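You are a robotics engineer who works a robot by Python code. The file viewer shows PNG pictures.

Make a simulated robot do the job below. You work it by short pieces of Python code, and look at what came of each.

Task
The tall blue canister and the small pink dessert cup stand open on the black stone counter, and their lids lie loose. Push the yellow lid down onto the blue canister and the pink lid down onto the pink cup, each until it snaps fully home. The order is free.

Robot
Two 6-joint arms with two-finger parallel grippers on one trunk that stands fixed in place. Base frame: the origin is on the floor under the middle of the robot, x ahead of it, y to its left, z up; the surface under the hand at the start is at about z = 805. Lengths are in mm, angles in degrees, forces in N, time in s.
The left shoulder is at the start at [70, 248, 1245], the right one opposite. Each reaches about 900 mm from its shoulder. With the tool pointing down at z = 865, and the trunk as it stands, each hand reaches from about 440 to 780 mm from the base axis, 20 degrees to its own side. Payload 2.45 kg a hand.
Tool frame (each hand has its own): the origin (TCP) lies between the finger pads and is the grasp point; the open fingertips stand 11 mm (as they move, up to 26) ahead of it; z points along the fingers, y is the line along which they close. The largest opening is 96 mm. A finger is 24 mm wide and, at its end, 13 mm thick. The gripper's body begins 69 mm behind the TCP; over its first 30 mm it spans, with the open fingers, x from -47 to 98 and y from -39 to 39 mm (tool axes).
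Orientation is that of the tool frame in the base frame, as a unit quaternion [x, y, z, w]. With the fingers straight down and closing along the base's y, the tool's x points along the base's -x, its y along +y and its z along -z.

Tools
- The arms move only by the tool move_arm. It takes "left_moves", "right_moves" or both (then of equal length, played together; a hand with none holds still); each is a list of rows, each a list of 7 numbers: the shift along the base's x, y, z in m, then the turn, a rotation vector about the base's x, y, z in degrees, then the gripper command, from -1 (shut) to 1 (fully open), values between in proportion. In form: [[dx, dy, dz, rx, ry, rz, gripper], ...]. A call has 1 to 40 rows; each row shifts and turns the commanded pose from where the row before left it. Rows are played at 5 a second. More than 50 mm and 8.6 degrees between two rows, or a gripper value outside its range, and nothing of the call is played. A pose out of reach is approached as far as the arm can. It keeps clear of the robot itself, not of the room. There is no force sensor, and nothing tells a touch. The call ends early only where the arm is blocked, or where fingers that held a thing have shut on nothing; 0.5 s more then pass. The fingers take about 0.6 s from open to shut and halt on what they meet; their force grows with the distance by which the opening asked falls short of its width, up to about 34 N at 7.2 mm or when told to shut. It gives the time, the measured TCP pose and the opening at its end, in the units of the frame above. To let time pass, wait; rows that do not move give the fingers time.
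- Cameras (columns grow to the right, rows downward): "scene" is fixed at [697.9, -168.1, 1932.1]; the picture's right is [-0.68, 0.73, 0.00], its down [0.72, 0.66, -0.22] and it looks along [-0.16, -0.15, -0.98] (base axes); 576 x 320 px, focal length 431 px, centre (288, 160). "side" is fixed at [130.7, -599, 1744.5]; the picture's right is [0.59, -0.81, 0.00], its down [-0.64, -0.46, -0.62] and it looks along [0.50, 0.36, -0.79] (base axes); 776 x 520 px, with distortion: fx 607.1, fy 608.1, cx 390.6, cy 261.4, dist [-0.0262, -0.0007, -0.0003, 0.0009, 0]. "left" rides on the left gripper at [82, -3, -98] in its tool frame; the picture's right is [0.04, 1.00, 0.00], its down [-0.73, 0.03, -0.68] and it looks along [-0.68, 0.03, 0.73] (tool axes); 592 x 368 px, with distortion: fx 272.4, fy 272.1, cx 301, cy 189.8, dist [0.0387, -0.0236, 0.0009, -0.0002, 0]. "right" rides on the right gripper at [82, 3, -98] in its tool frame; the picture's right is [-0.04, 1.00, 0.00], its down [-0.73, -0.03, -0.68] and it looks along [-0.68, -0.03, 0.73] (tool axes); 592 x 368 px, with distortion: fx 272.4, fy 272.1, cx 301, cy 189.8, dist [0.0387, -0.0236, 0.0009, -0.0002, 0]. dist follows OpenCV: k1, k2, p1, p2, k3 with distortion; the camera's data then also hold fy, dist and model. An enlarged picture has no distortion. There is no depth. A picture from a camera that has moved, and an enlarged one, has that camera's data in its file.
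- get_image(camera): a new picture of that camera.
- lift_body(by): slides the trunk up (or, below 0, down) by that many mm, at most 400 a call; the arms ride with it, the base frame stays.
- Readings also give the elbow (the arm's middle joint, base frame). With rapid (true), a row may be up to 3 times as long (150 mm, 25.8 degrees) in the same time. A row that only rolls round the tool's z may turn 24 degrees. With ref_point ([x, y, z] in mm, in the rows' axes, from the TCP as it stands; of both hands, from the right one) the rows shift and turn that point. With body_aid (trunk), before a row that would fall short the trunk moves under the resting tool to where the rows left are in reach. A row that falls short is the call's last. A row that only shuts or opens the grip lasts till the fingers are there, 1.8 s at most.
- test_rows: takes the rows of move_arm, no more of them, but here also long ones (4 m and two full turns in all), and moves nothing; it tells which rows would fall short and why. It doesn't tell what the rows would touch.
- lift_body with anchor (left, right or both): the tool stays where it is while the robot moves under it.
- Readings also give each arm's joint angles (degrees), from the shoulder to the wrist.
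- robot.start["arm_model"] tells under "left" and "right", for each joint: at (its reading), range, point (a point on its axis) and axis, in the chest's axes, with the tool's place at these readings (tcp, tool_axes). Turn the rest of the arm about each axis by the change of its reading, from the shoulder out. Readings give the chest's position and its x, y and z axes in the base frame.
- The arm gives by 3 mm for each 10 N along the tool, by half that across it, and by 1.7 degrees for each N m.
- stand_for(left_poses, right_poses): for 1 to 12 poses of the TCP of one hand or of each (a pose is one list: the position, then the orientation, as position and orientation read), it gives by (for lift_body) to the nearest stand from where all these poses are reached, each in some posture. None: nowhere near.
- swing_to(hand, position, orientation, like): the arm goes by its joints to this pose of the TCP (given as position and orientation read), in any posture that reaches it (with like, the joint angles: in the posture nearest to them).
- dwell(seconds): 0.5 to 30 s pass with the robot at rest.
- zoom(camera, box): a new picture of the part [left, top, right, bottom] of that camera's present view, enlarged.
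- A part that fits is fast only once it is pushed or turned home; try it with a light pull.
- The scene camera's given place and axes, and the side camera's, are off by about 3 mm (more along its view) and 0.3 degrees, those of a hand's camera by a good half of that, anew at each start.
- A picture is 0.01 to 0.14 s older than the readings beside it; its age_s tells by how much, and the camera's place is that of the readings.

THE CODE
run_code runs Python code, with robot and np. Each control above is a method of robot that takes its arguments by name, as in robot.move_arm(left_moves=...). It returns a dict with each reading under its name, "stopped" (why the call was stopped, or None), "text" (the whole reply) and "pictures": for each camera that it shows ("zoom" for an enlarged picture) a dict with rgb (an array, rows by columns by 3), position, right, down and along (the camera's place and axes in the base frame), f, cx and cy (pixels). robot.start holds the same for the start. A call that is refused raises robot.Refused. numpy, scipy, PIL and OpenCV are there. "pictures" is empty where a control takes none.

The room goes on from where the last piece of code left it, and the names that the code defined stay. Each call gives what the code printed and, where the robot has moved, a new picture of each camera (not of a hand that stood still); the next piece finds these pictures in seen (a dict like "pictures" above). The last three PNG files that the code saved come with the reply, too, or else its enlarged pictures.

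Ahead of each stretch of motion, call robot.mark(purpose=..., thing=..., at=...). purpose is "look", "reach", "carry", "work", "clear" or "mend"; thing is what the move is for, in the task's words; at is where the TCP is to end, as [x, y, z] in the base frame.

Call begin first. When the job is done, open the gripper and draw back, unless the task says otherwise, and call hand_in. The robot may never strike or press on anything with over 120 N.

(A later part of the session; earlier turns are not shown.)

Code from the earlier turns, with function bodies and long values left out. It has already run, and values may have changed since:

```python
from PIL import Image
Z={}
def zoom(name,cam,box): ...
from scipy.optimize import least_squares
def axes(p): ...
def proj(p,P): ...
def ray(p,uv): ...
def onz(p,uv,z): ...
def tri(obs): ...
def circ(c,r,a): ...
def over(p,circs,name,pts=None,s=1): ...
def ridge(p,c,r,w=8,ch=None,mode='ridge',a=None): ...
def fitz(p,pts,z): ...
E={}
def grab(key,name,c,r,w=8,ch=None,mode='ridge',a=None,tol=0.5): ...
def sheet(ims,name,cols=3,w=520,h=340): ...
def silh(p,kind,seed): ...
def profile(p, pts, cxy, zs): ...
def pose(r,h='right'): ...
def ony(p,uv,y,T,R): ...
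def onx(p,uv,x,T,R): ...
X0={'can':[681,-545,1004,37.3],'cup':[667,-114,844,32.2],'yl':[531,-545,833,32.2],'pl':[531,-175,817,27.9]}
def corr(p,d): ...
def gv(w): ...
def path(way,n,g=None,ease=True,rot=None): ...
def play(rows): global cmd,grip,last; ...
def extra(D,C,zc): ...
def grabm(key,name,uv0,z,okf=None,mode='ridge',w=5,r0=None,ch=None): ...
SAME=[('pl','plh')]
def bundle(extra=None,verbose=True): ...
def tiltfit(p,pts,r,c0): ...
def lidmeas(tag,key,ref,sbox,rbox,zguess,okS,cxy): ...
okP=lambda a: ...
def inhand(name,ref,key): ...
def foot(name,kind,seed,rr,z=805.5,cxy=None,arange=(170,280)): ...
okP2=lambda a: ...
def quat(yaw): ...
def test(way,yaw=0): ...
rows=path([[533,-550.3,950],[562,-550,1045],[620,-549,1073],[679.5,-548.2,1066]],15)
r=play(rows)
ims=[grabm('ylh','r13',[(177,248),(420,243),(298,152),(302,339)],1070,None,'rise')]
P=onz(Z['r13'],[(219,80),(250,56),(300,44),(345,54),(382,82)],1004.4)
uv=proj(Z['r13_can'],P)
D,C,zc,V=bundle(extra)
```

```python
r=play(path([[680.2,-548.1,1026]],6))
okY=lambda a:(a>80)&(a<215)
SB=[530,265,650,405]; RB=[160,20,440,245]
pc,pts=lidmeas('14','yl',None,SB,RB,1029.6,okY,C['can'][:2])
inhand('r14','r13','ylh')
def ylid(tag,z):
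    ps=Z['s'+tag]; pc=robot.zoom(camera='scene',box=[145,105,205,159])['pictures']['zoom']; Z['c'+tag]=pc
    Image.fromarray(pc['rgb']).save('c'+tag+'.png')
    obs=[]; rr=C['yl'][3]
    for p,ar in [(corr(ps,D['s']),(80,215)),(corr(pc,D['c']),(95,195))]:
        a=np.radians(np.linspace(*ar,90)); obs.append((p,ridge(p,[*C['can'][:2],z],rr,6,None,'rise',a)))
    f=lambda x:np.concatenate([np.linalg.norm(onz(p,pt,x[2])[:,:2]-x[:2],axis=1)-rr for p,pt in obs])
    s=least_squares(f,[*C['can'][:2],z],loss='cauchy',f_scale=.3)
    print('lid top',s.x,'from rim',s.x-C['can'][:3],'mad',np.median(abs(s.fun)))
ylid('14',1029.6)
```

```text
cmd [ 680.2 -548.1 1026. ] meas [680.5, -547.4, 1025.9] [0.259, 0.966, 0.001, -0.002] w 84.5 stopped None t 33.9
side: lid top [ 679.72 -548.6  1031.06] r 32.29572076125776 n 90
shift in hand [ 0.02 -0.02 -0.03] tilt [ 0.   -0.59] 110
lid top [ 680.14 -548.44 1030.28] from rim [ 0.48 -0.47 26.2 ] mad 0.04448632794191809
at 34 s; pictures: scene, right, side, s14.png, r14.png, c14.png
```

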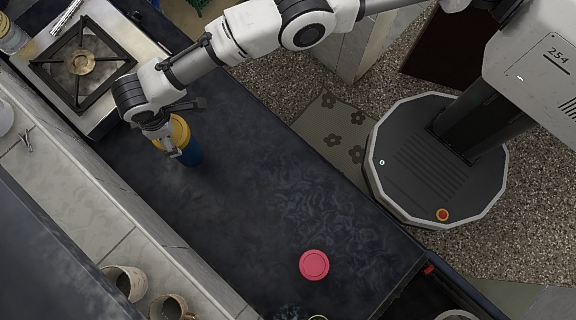

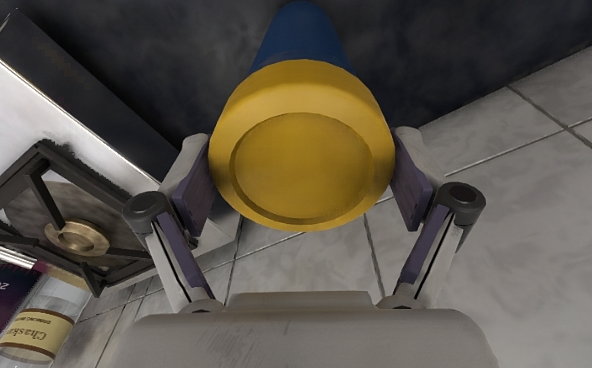

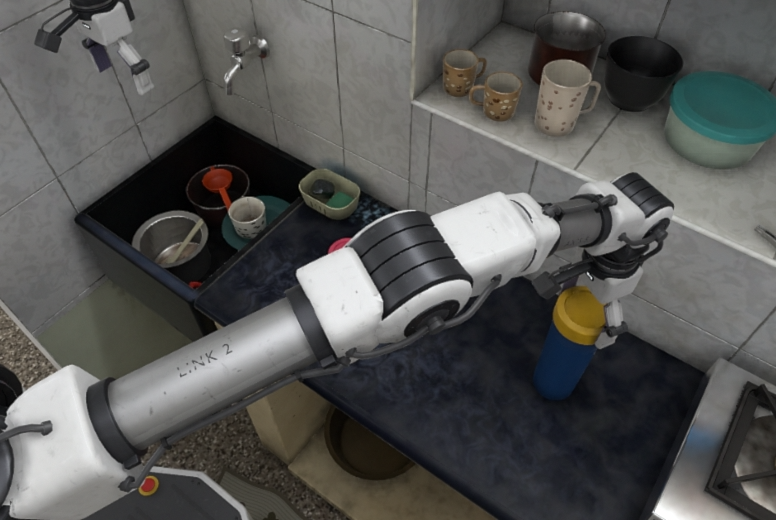

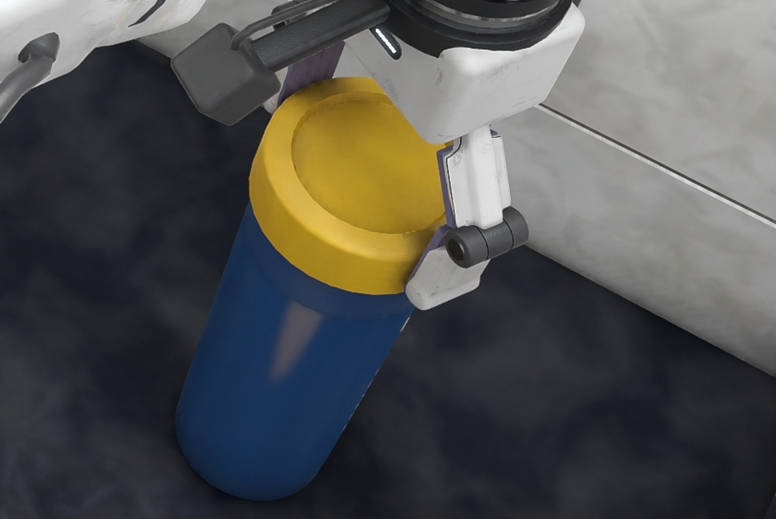

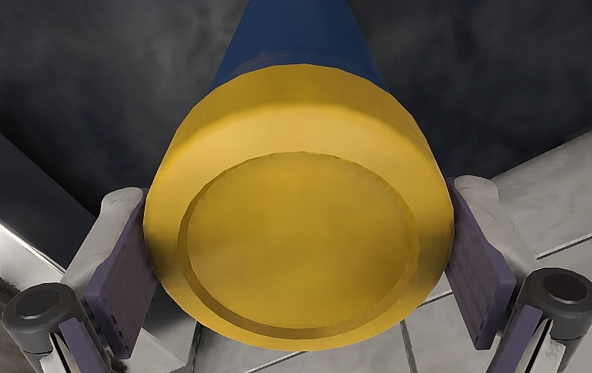

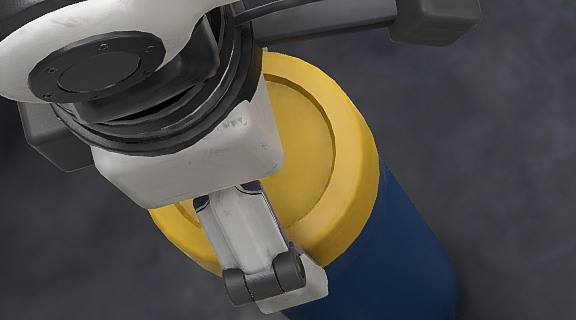

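```python
robot.mark(purpose='work',thing='yellow lid',at=[680,-548,1008])
r=play(path([[679.9,-547.9,1011]],5,ease=False))
zg=r['right_position'][2]+4.4
pc,pts=lidmeas('15','yl',None,SB,RB,zg,okY,C['can'][:2])
inhand('r15','r13','ylh'); ylid('15',zg)
```

```text
cmd [ 679.9 -547.9 1011. ] meas [679.0, -547.8, 1010.6] [0.259, 0.966, 0.001, -0.003] w 84.5 stopped None t 35.7
side: lid top [ 679.66 -547.97 1014.97] r 32.38098158837523 n 90
shift in hand [ 0.04 -0.03 -0.07] tilt [-0.03 -0.57] 108
lid top [ 678.83 -547.92 1015.84] from rim [-0.83  0.04 11.75] mad 0.0403585577501957
at 36 s; pictures: scene, right, side, s15.png, r15.png, c15.png
```

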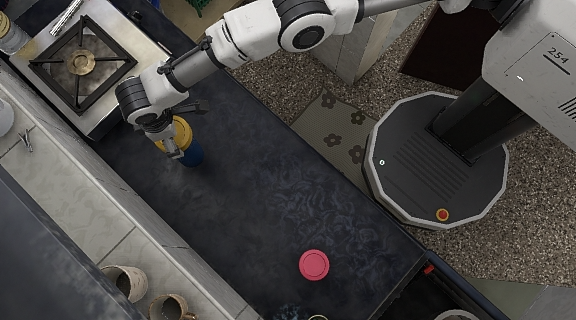

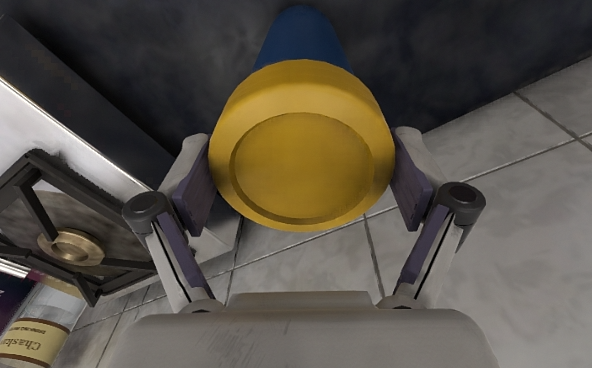

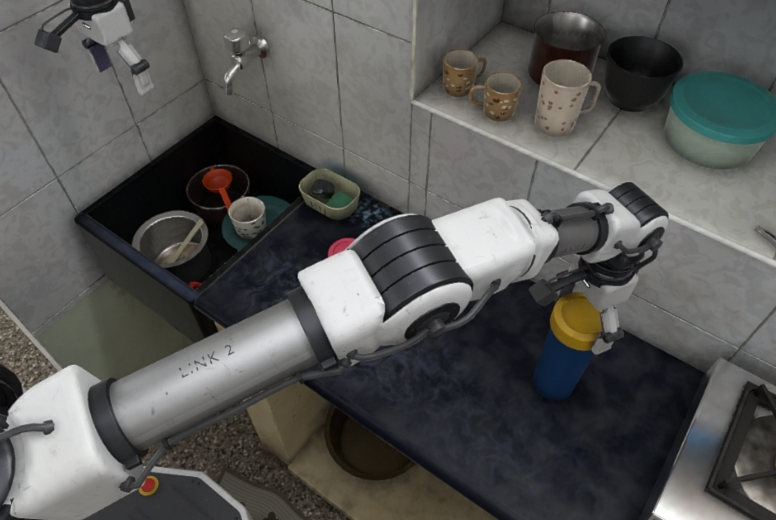

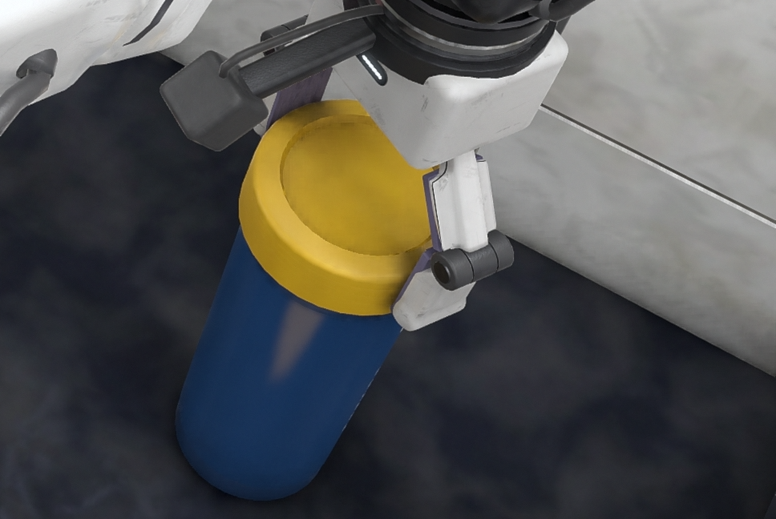

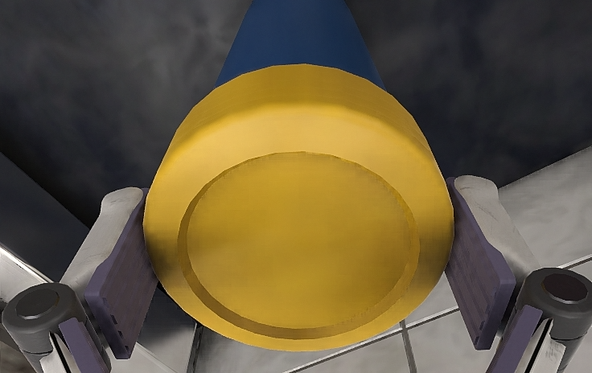

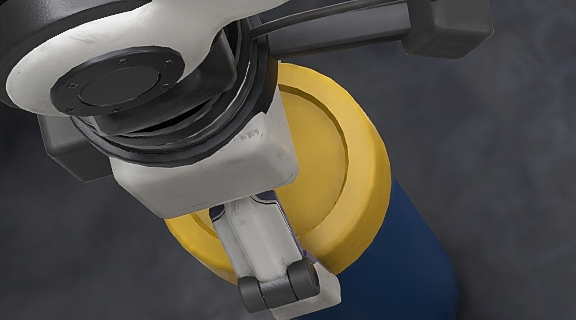

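```python
for i,(z,n) in enumerate([(1006,2),(1002,2),(997.5,2)]):
    r=play(path([[680.3,-547.9,z]],n,ease=False))
    zg=max(r['right_position'][2]+4.6,1011.5) if i==2 else r['right_position'][2]+4.6
    tag=str(16+i)
    pc,pts=lidmeas(tag,'yl',None,SB,RB,zg,okY,C['can'][:2])
    inhand('r'+tag,'r13','ylh'); ylid(tag,zg)
    if r['stopped']: break
```

```text
cmd [ 680.3 -547.9 1006. ] meas [679.3, -547.9, 1009.6] [0.259, 0.966, 0.0, -0.002] w 84.5 stopped None t 36.5
side: lid top [ 679.64 -547.74 1013.84] r 32.266841376153785 n 90
shift in hand [ 0.09 -0.09 -0.17] tilt [-0.12 -0.53] 109
lid top [ 680.05 -547.57 1013.11] from rim [0.39 0.4  9.03] mad 0.04664785765193358
cmd [ 680.3 -547.9 1002. ] meas [679.3, -547.8, 1009.3] [0.259, 0.966, -0.002, -0.002] w 84.5 stopped None t 37.0
side: lid top [ 679.61 -547.49 1013.25] r 32.17495456211841 n 90
shift in hand [ 0.11 -0.11 -0.19] tilt [-0.14 -0.52] 108
lid top [ 679.87 -547.42 1012.87] from rim [0.21 0.54 8.78] mad 0.04187984343597506
cmd [ 680.3 -547.9  997.5] meas [679.6, -547.0, 1006.7] [0.258, 0.966, -0.003, 0.0] w 84.5 stopped None t 37.6
side: lid top [ 679.62 -547.58 1012.03] r 32.1435295357793 n 90
shift in hand [ 0.26 -0.18 -0.27] tilt [-0.07 -0.4 ] 106
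lid top [ 679.75 -547.55 1011.88] from rim [0.09 0.41 7.79] mad 0.0414643686949816
at 38 s; pictures: scene, right, side, s18.png, r18.png, c18.png
```

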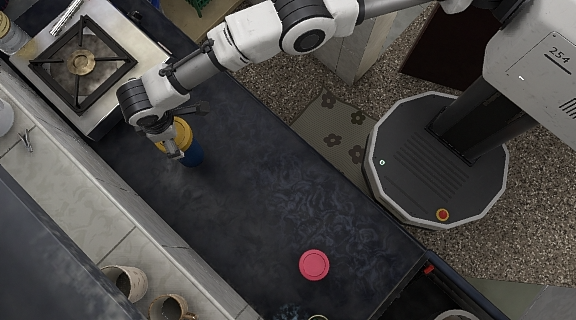

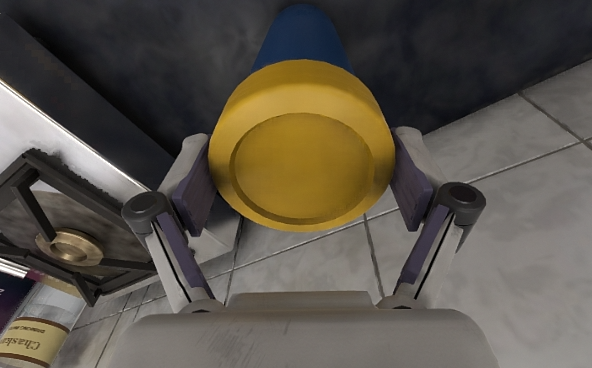

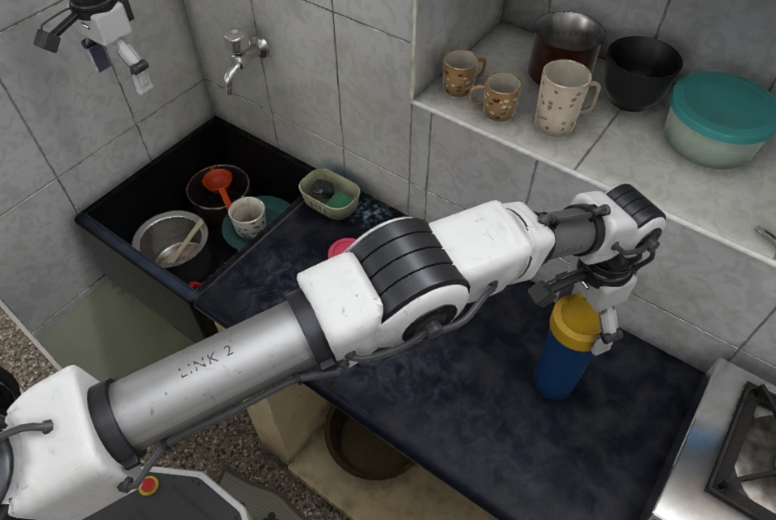

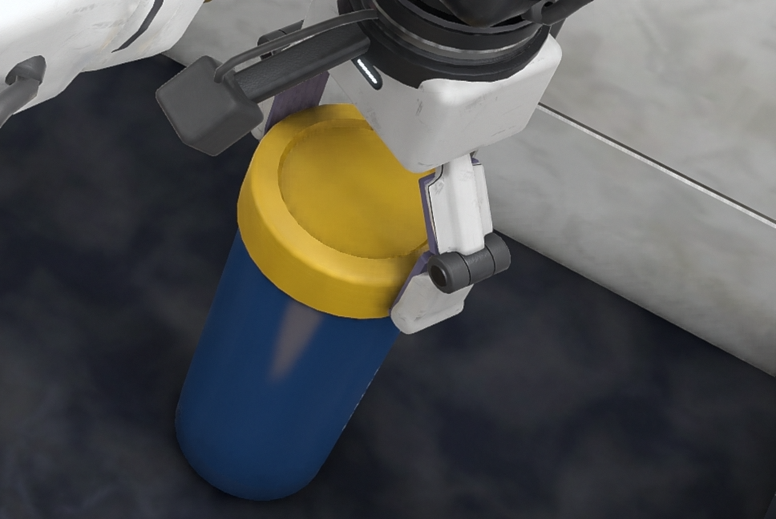

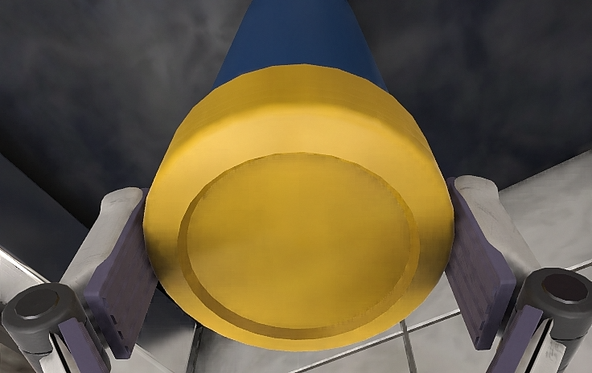

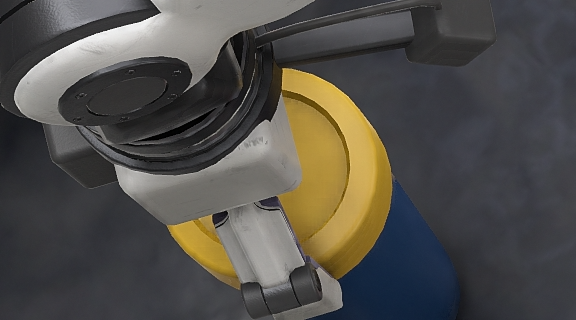

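```python
r=play(path([[680.3,-547.9,993]],2,ease=False))
pc,pts=lidmeas('19','yl',None,SB,RB,1011.8,okY,C['can'][:2])
inhand('r19','r13','ylh'); ylid('19',1011.8)
```

```text
cmd [ 680.3 -547.9  993. ] meas [679.5, -547.5, 1004.4] [0.258, 0.966, -0.001, 0.003] w 84.5 stopped None t 38.4
side: lid top [ 679.62 -547.56 1012.26] r 32.09453803972882 n 90
shift in hand [ 0.38 -0.09  1.6 ] tilt [ 0.53 -0.32] 103
lid top [ 679.78 -547.5  1012.1 ] from rim [0.12 0.46 8.01] mad 0.0640405005021627
at 38 s; pictures: scene, side, s19.png, r19.png, c19.png
```

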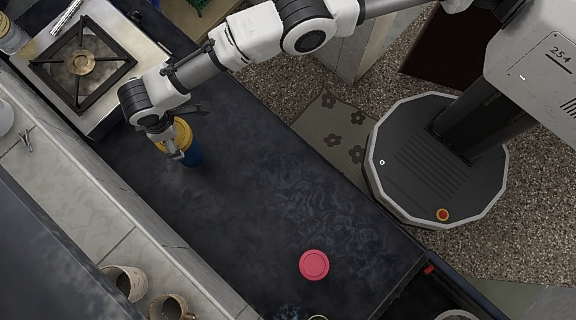

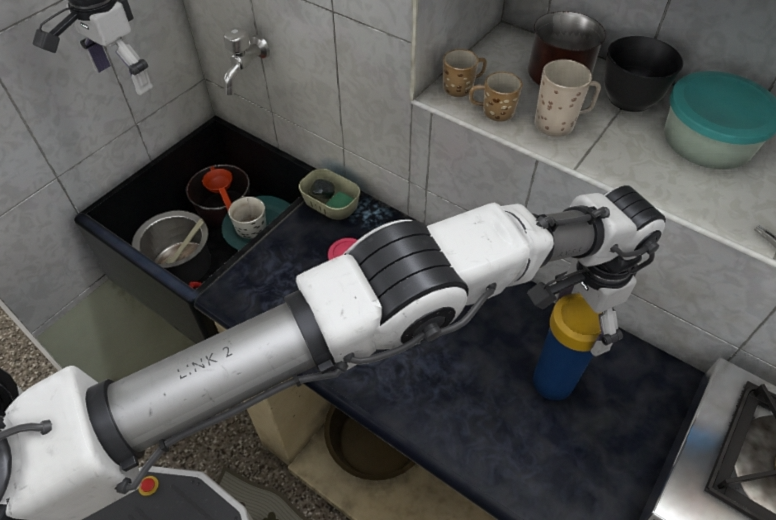

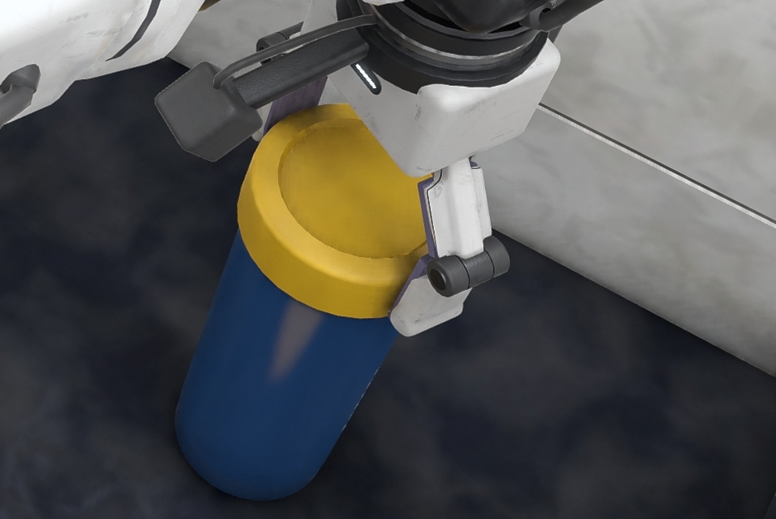

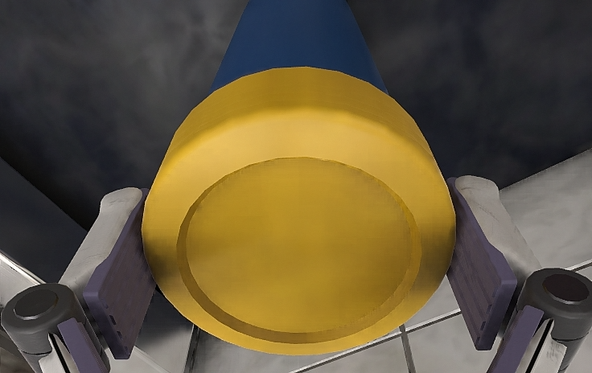

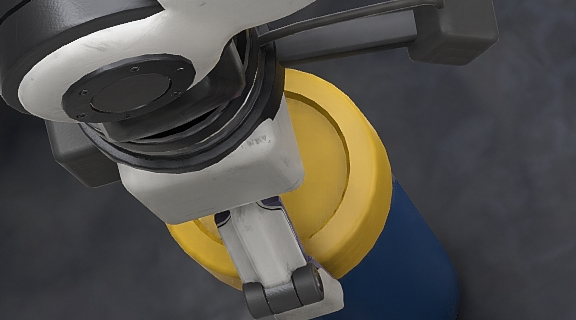

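```python
r=play(path([[680.3,-547.9,1010.5]],5))
pc,pts=lidmeas('20','yl',None,SB,RB,1017,okY,C['can'][:2])
ylid('20',1017)
def footz(name,cxy):
    p=corr(Z[name],D['s']); a=np.radians(np.linspace(140,225,60))
    pts=ridge(p,[*cxy,807.5],33.5,10,[-1,0,1],'fall',a)
    s=least_squares(lambda z:np.linalg.norm(onz(p,pts,z[0])[:,:2]-cxy,axis=1)-33.5,[807.],loss='cauchy',f_scale=.3); return s.x
for n in ['s14','s19','s20']: print(n,'foot z',footz(n,C['can'][:2]))
```

```text
cmd [ 680.3 -547.9 1010.5] meas [680.7, -548.1, 1011.1] [0.259, 0.966, 0.001, -0.002] w 84.5 stopped None t 39.7
side: lid top [ 679.71 -548.56 1018.48] r 32.17481182980747 n 90
lid top [ 680.66 -548.37 1017.12] from rim [ 1.   -0.4  13.03] mad 0.04783273542360078
s14 foot z [805.51]
s19 foot z [805.47]
s20 foot z [809.59]
at 40 s; pictures: scene, right, side, s20.png, r20.png, c20.png
```

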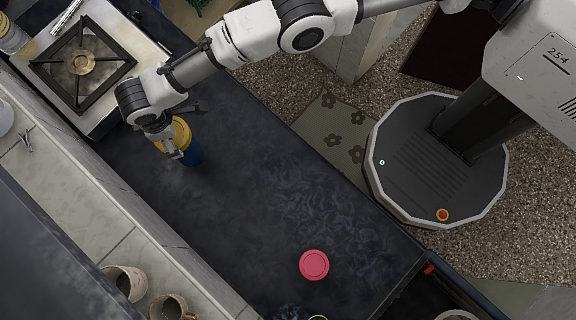

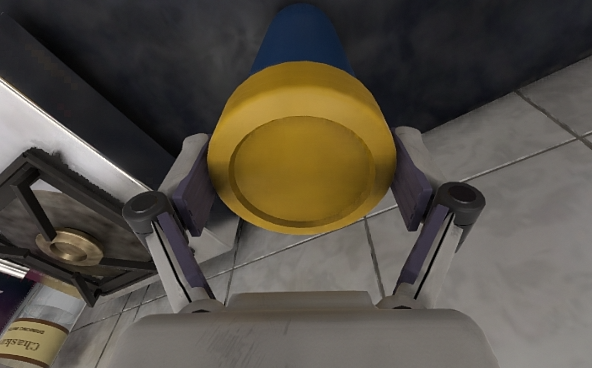

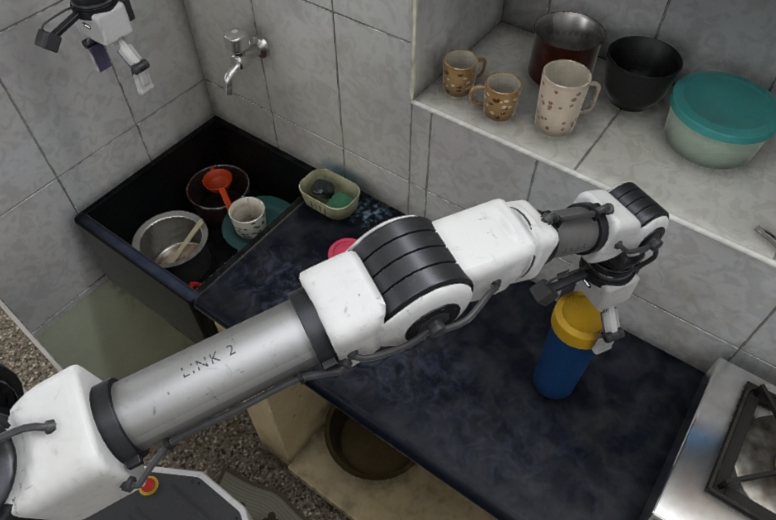

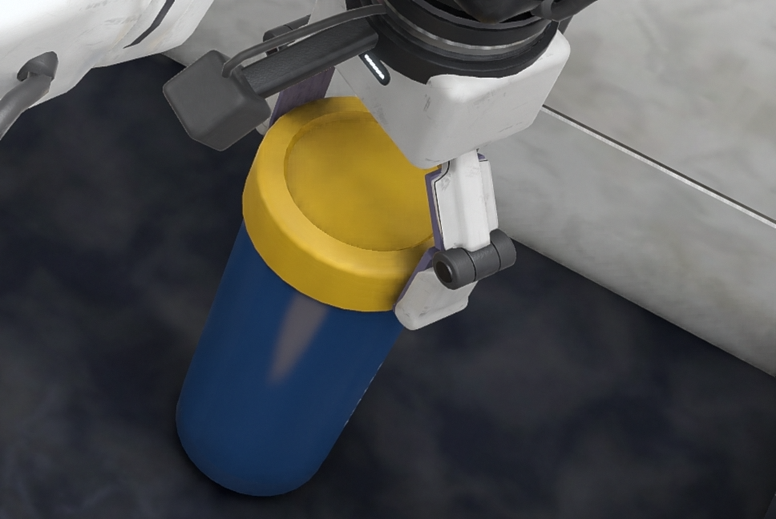

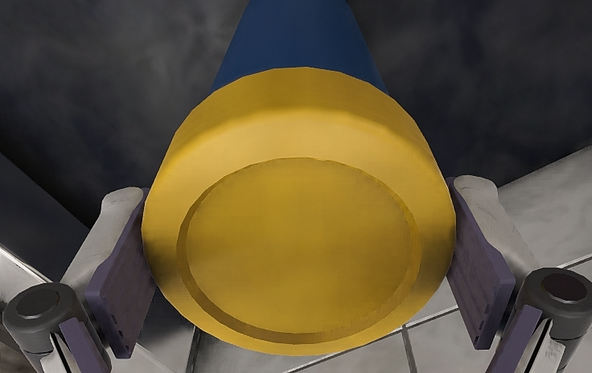

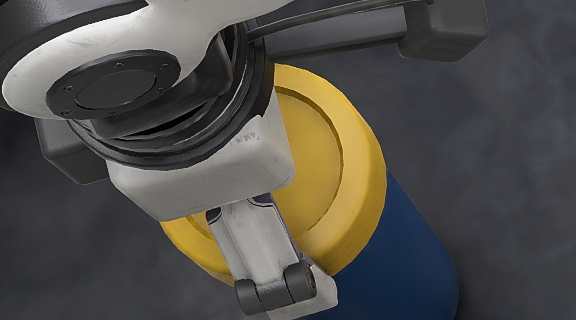

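```python
robot.mark(purpose='clear',thing='yellow lid',at=[570,-440,1100])
r=play([[0,0,-.0035,0,0,0,-1],[0,0,-.003,0,0,0,-1],[0,0,0,0,0,0,-1],[0,0,0,0,0,0,1]])
r=play(path([[679.5,-547.5,1035],[665,-538,1066],[570,-440,1100]],11,1.0))
zoom('sF_can','side',[520,270,640,410]); zoom('cF_can','scene',[140,105,220,175]); zoom('cF_cup','scene',[285,237,345,291])
```

```text
cmd [ 680.3 -547.9 1004. ] meas [680.0, -547.1, 1004.6] [0.259, 0.966, -0.001, 0.001] w 96.0 stopped None t 40.9
cmd [ 570. -440. 1100.] meas [569.1, -438.0, 1102.1] [0.258, 0.966, -0.001, 0.0] w 96.0 stopped None t 43.6
sF_can (519, 776, 3) {'position': array([ 130.7, -599. , 1744.5]), 'right': array([ 0.59, -0.81,  0.  ]), 'down': array([-0.64, -0.46, -0.62]), 'along': array([ 0.5 ,  0.36, -0.79]), 'f': 2242.5, 'cx': -314.2, 'cy': -31.8, 'age_s': 0.09}
cF_can (320, 576, 3) {'position': array([ 697.9, -168.1, 1932.1]), 'right': array([-0.68,  0.73,  0.  ]), 'down': array([ 0.72,  0.66, -0.22]), 'along': array([-0.16, -0.15, -0.98]), 'f': 1971.3, 'cx': 781.7, 'cy': 251.4, 'age_s': 0.086}
cF_cup (320, 576, 3) {'position': array([ 697.9, -168.1, 1932.1]), 'right': array([-0.68,  0.73,  0.  ]), 'down': array([ 0.72,  0.66, -0.22]), 'along': array([-0.16, -0.15, -0.98]), 'f': 2555.4, 'cx': 128.0, 'cy': -456.3, 'age_s': 0.086}
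at 44 s; pictures: scene, right, side, sF_can.png, cF_can.png, cF_cup.png
```

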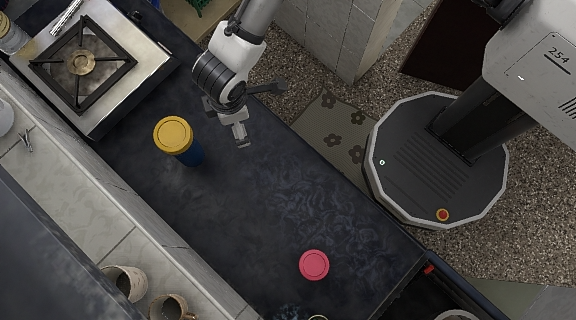

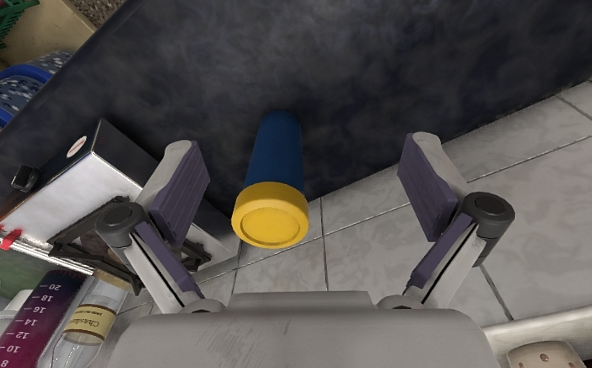

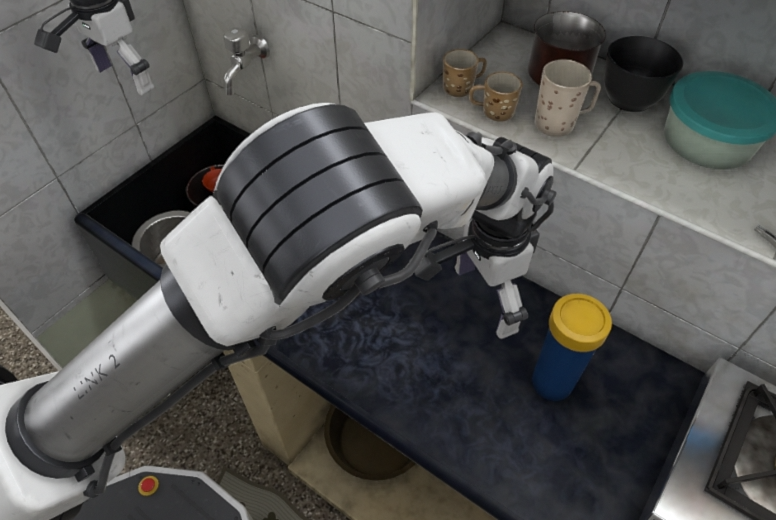

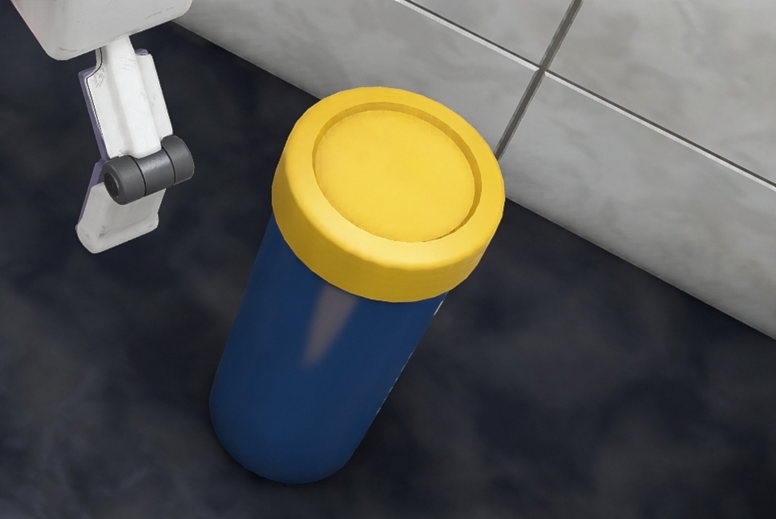

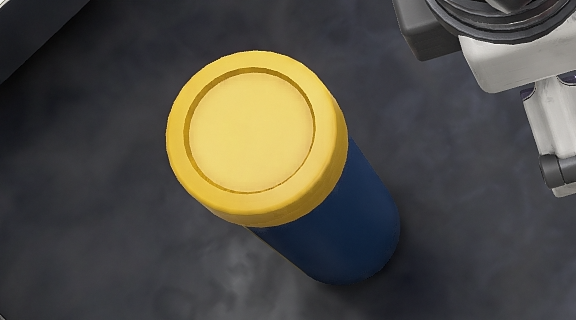

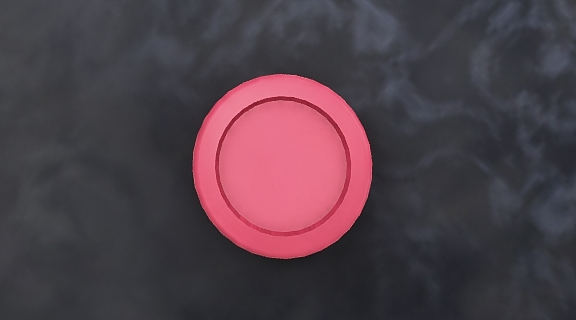

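```python
rr=C['yl'][3]; obs=[]
for n in ['sF_can','cF_can']:
    p=corr(Z[n],D[n[0]]); pt=ridge(p,[*C['can'][:2],1012],rr,6,None,'rise'); obs.append((p,pt))
    print(n,tiltfit(p,pt,rr,[680,-548,1012])[1])
s=least_squares(lambda x:np.concatenate([np.linalg.norm(onz(p,pt,x[2])[:,:2]-x[:2],axis=1)-rr for p,pt in obs]),[680,-548,1012],loss='cauchy',f_scale=.3)
print('yellow top from first rim',s.x-C['can'][:3]); print('pink top from first rim',C['plf'][:3]-C['cup'][:3])
```

```text
sF_can [0.03 0.03]
cF_can [0.06 0.36]
yellow top from first rim [-1.22  0.92  7.88]
pink top from first rim [2.43 1.38 7.98]
at 44 s; pictures: none, as the robot has not moved
```

Request:
hand_in()

```text
Handed in.
```

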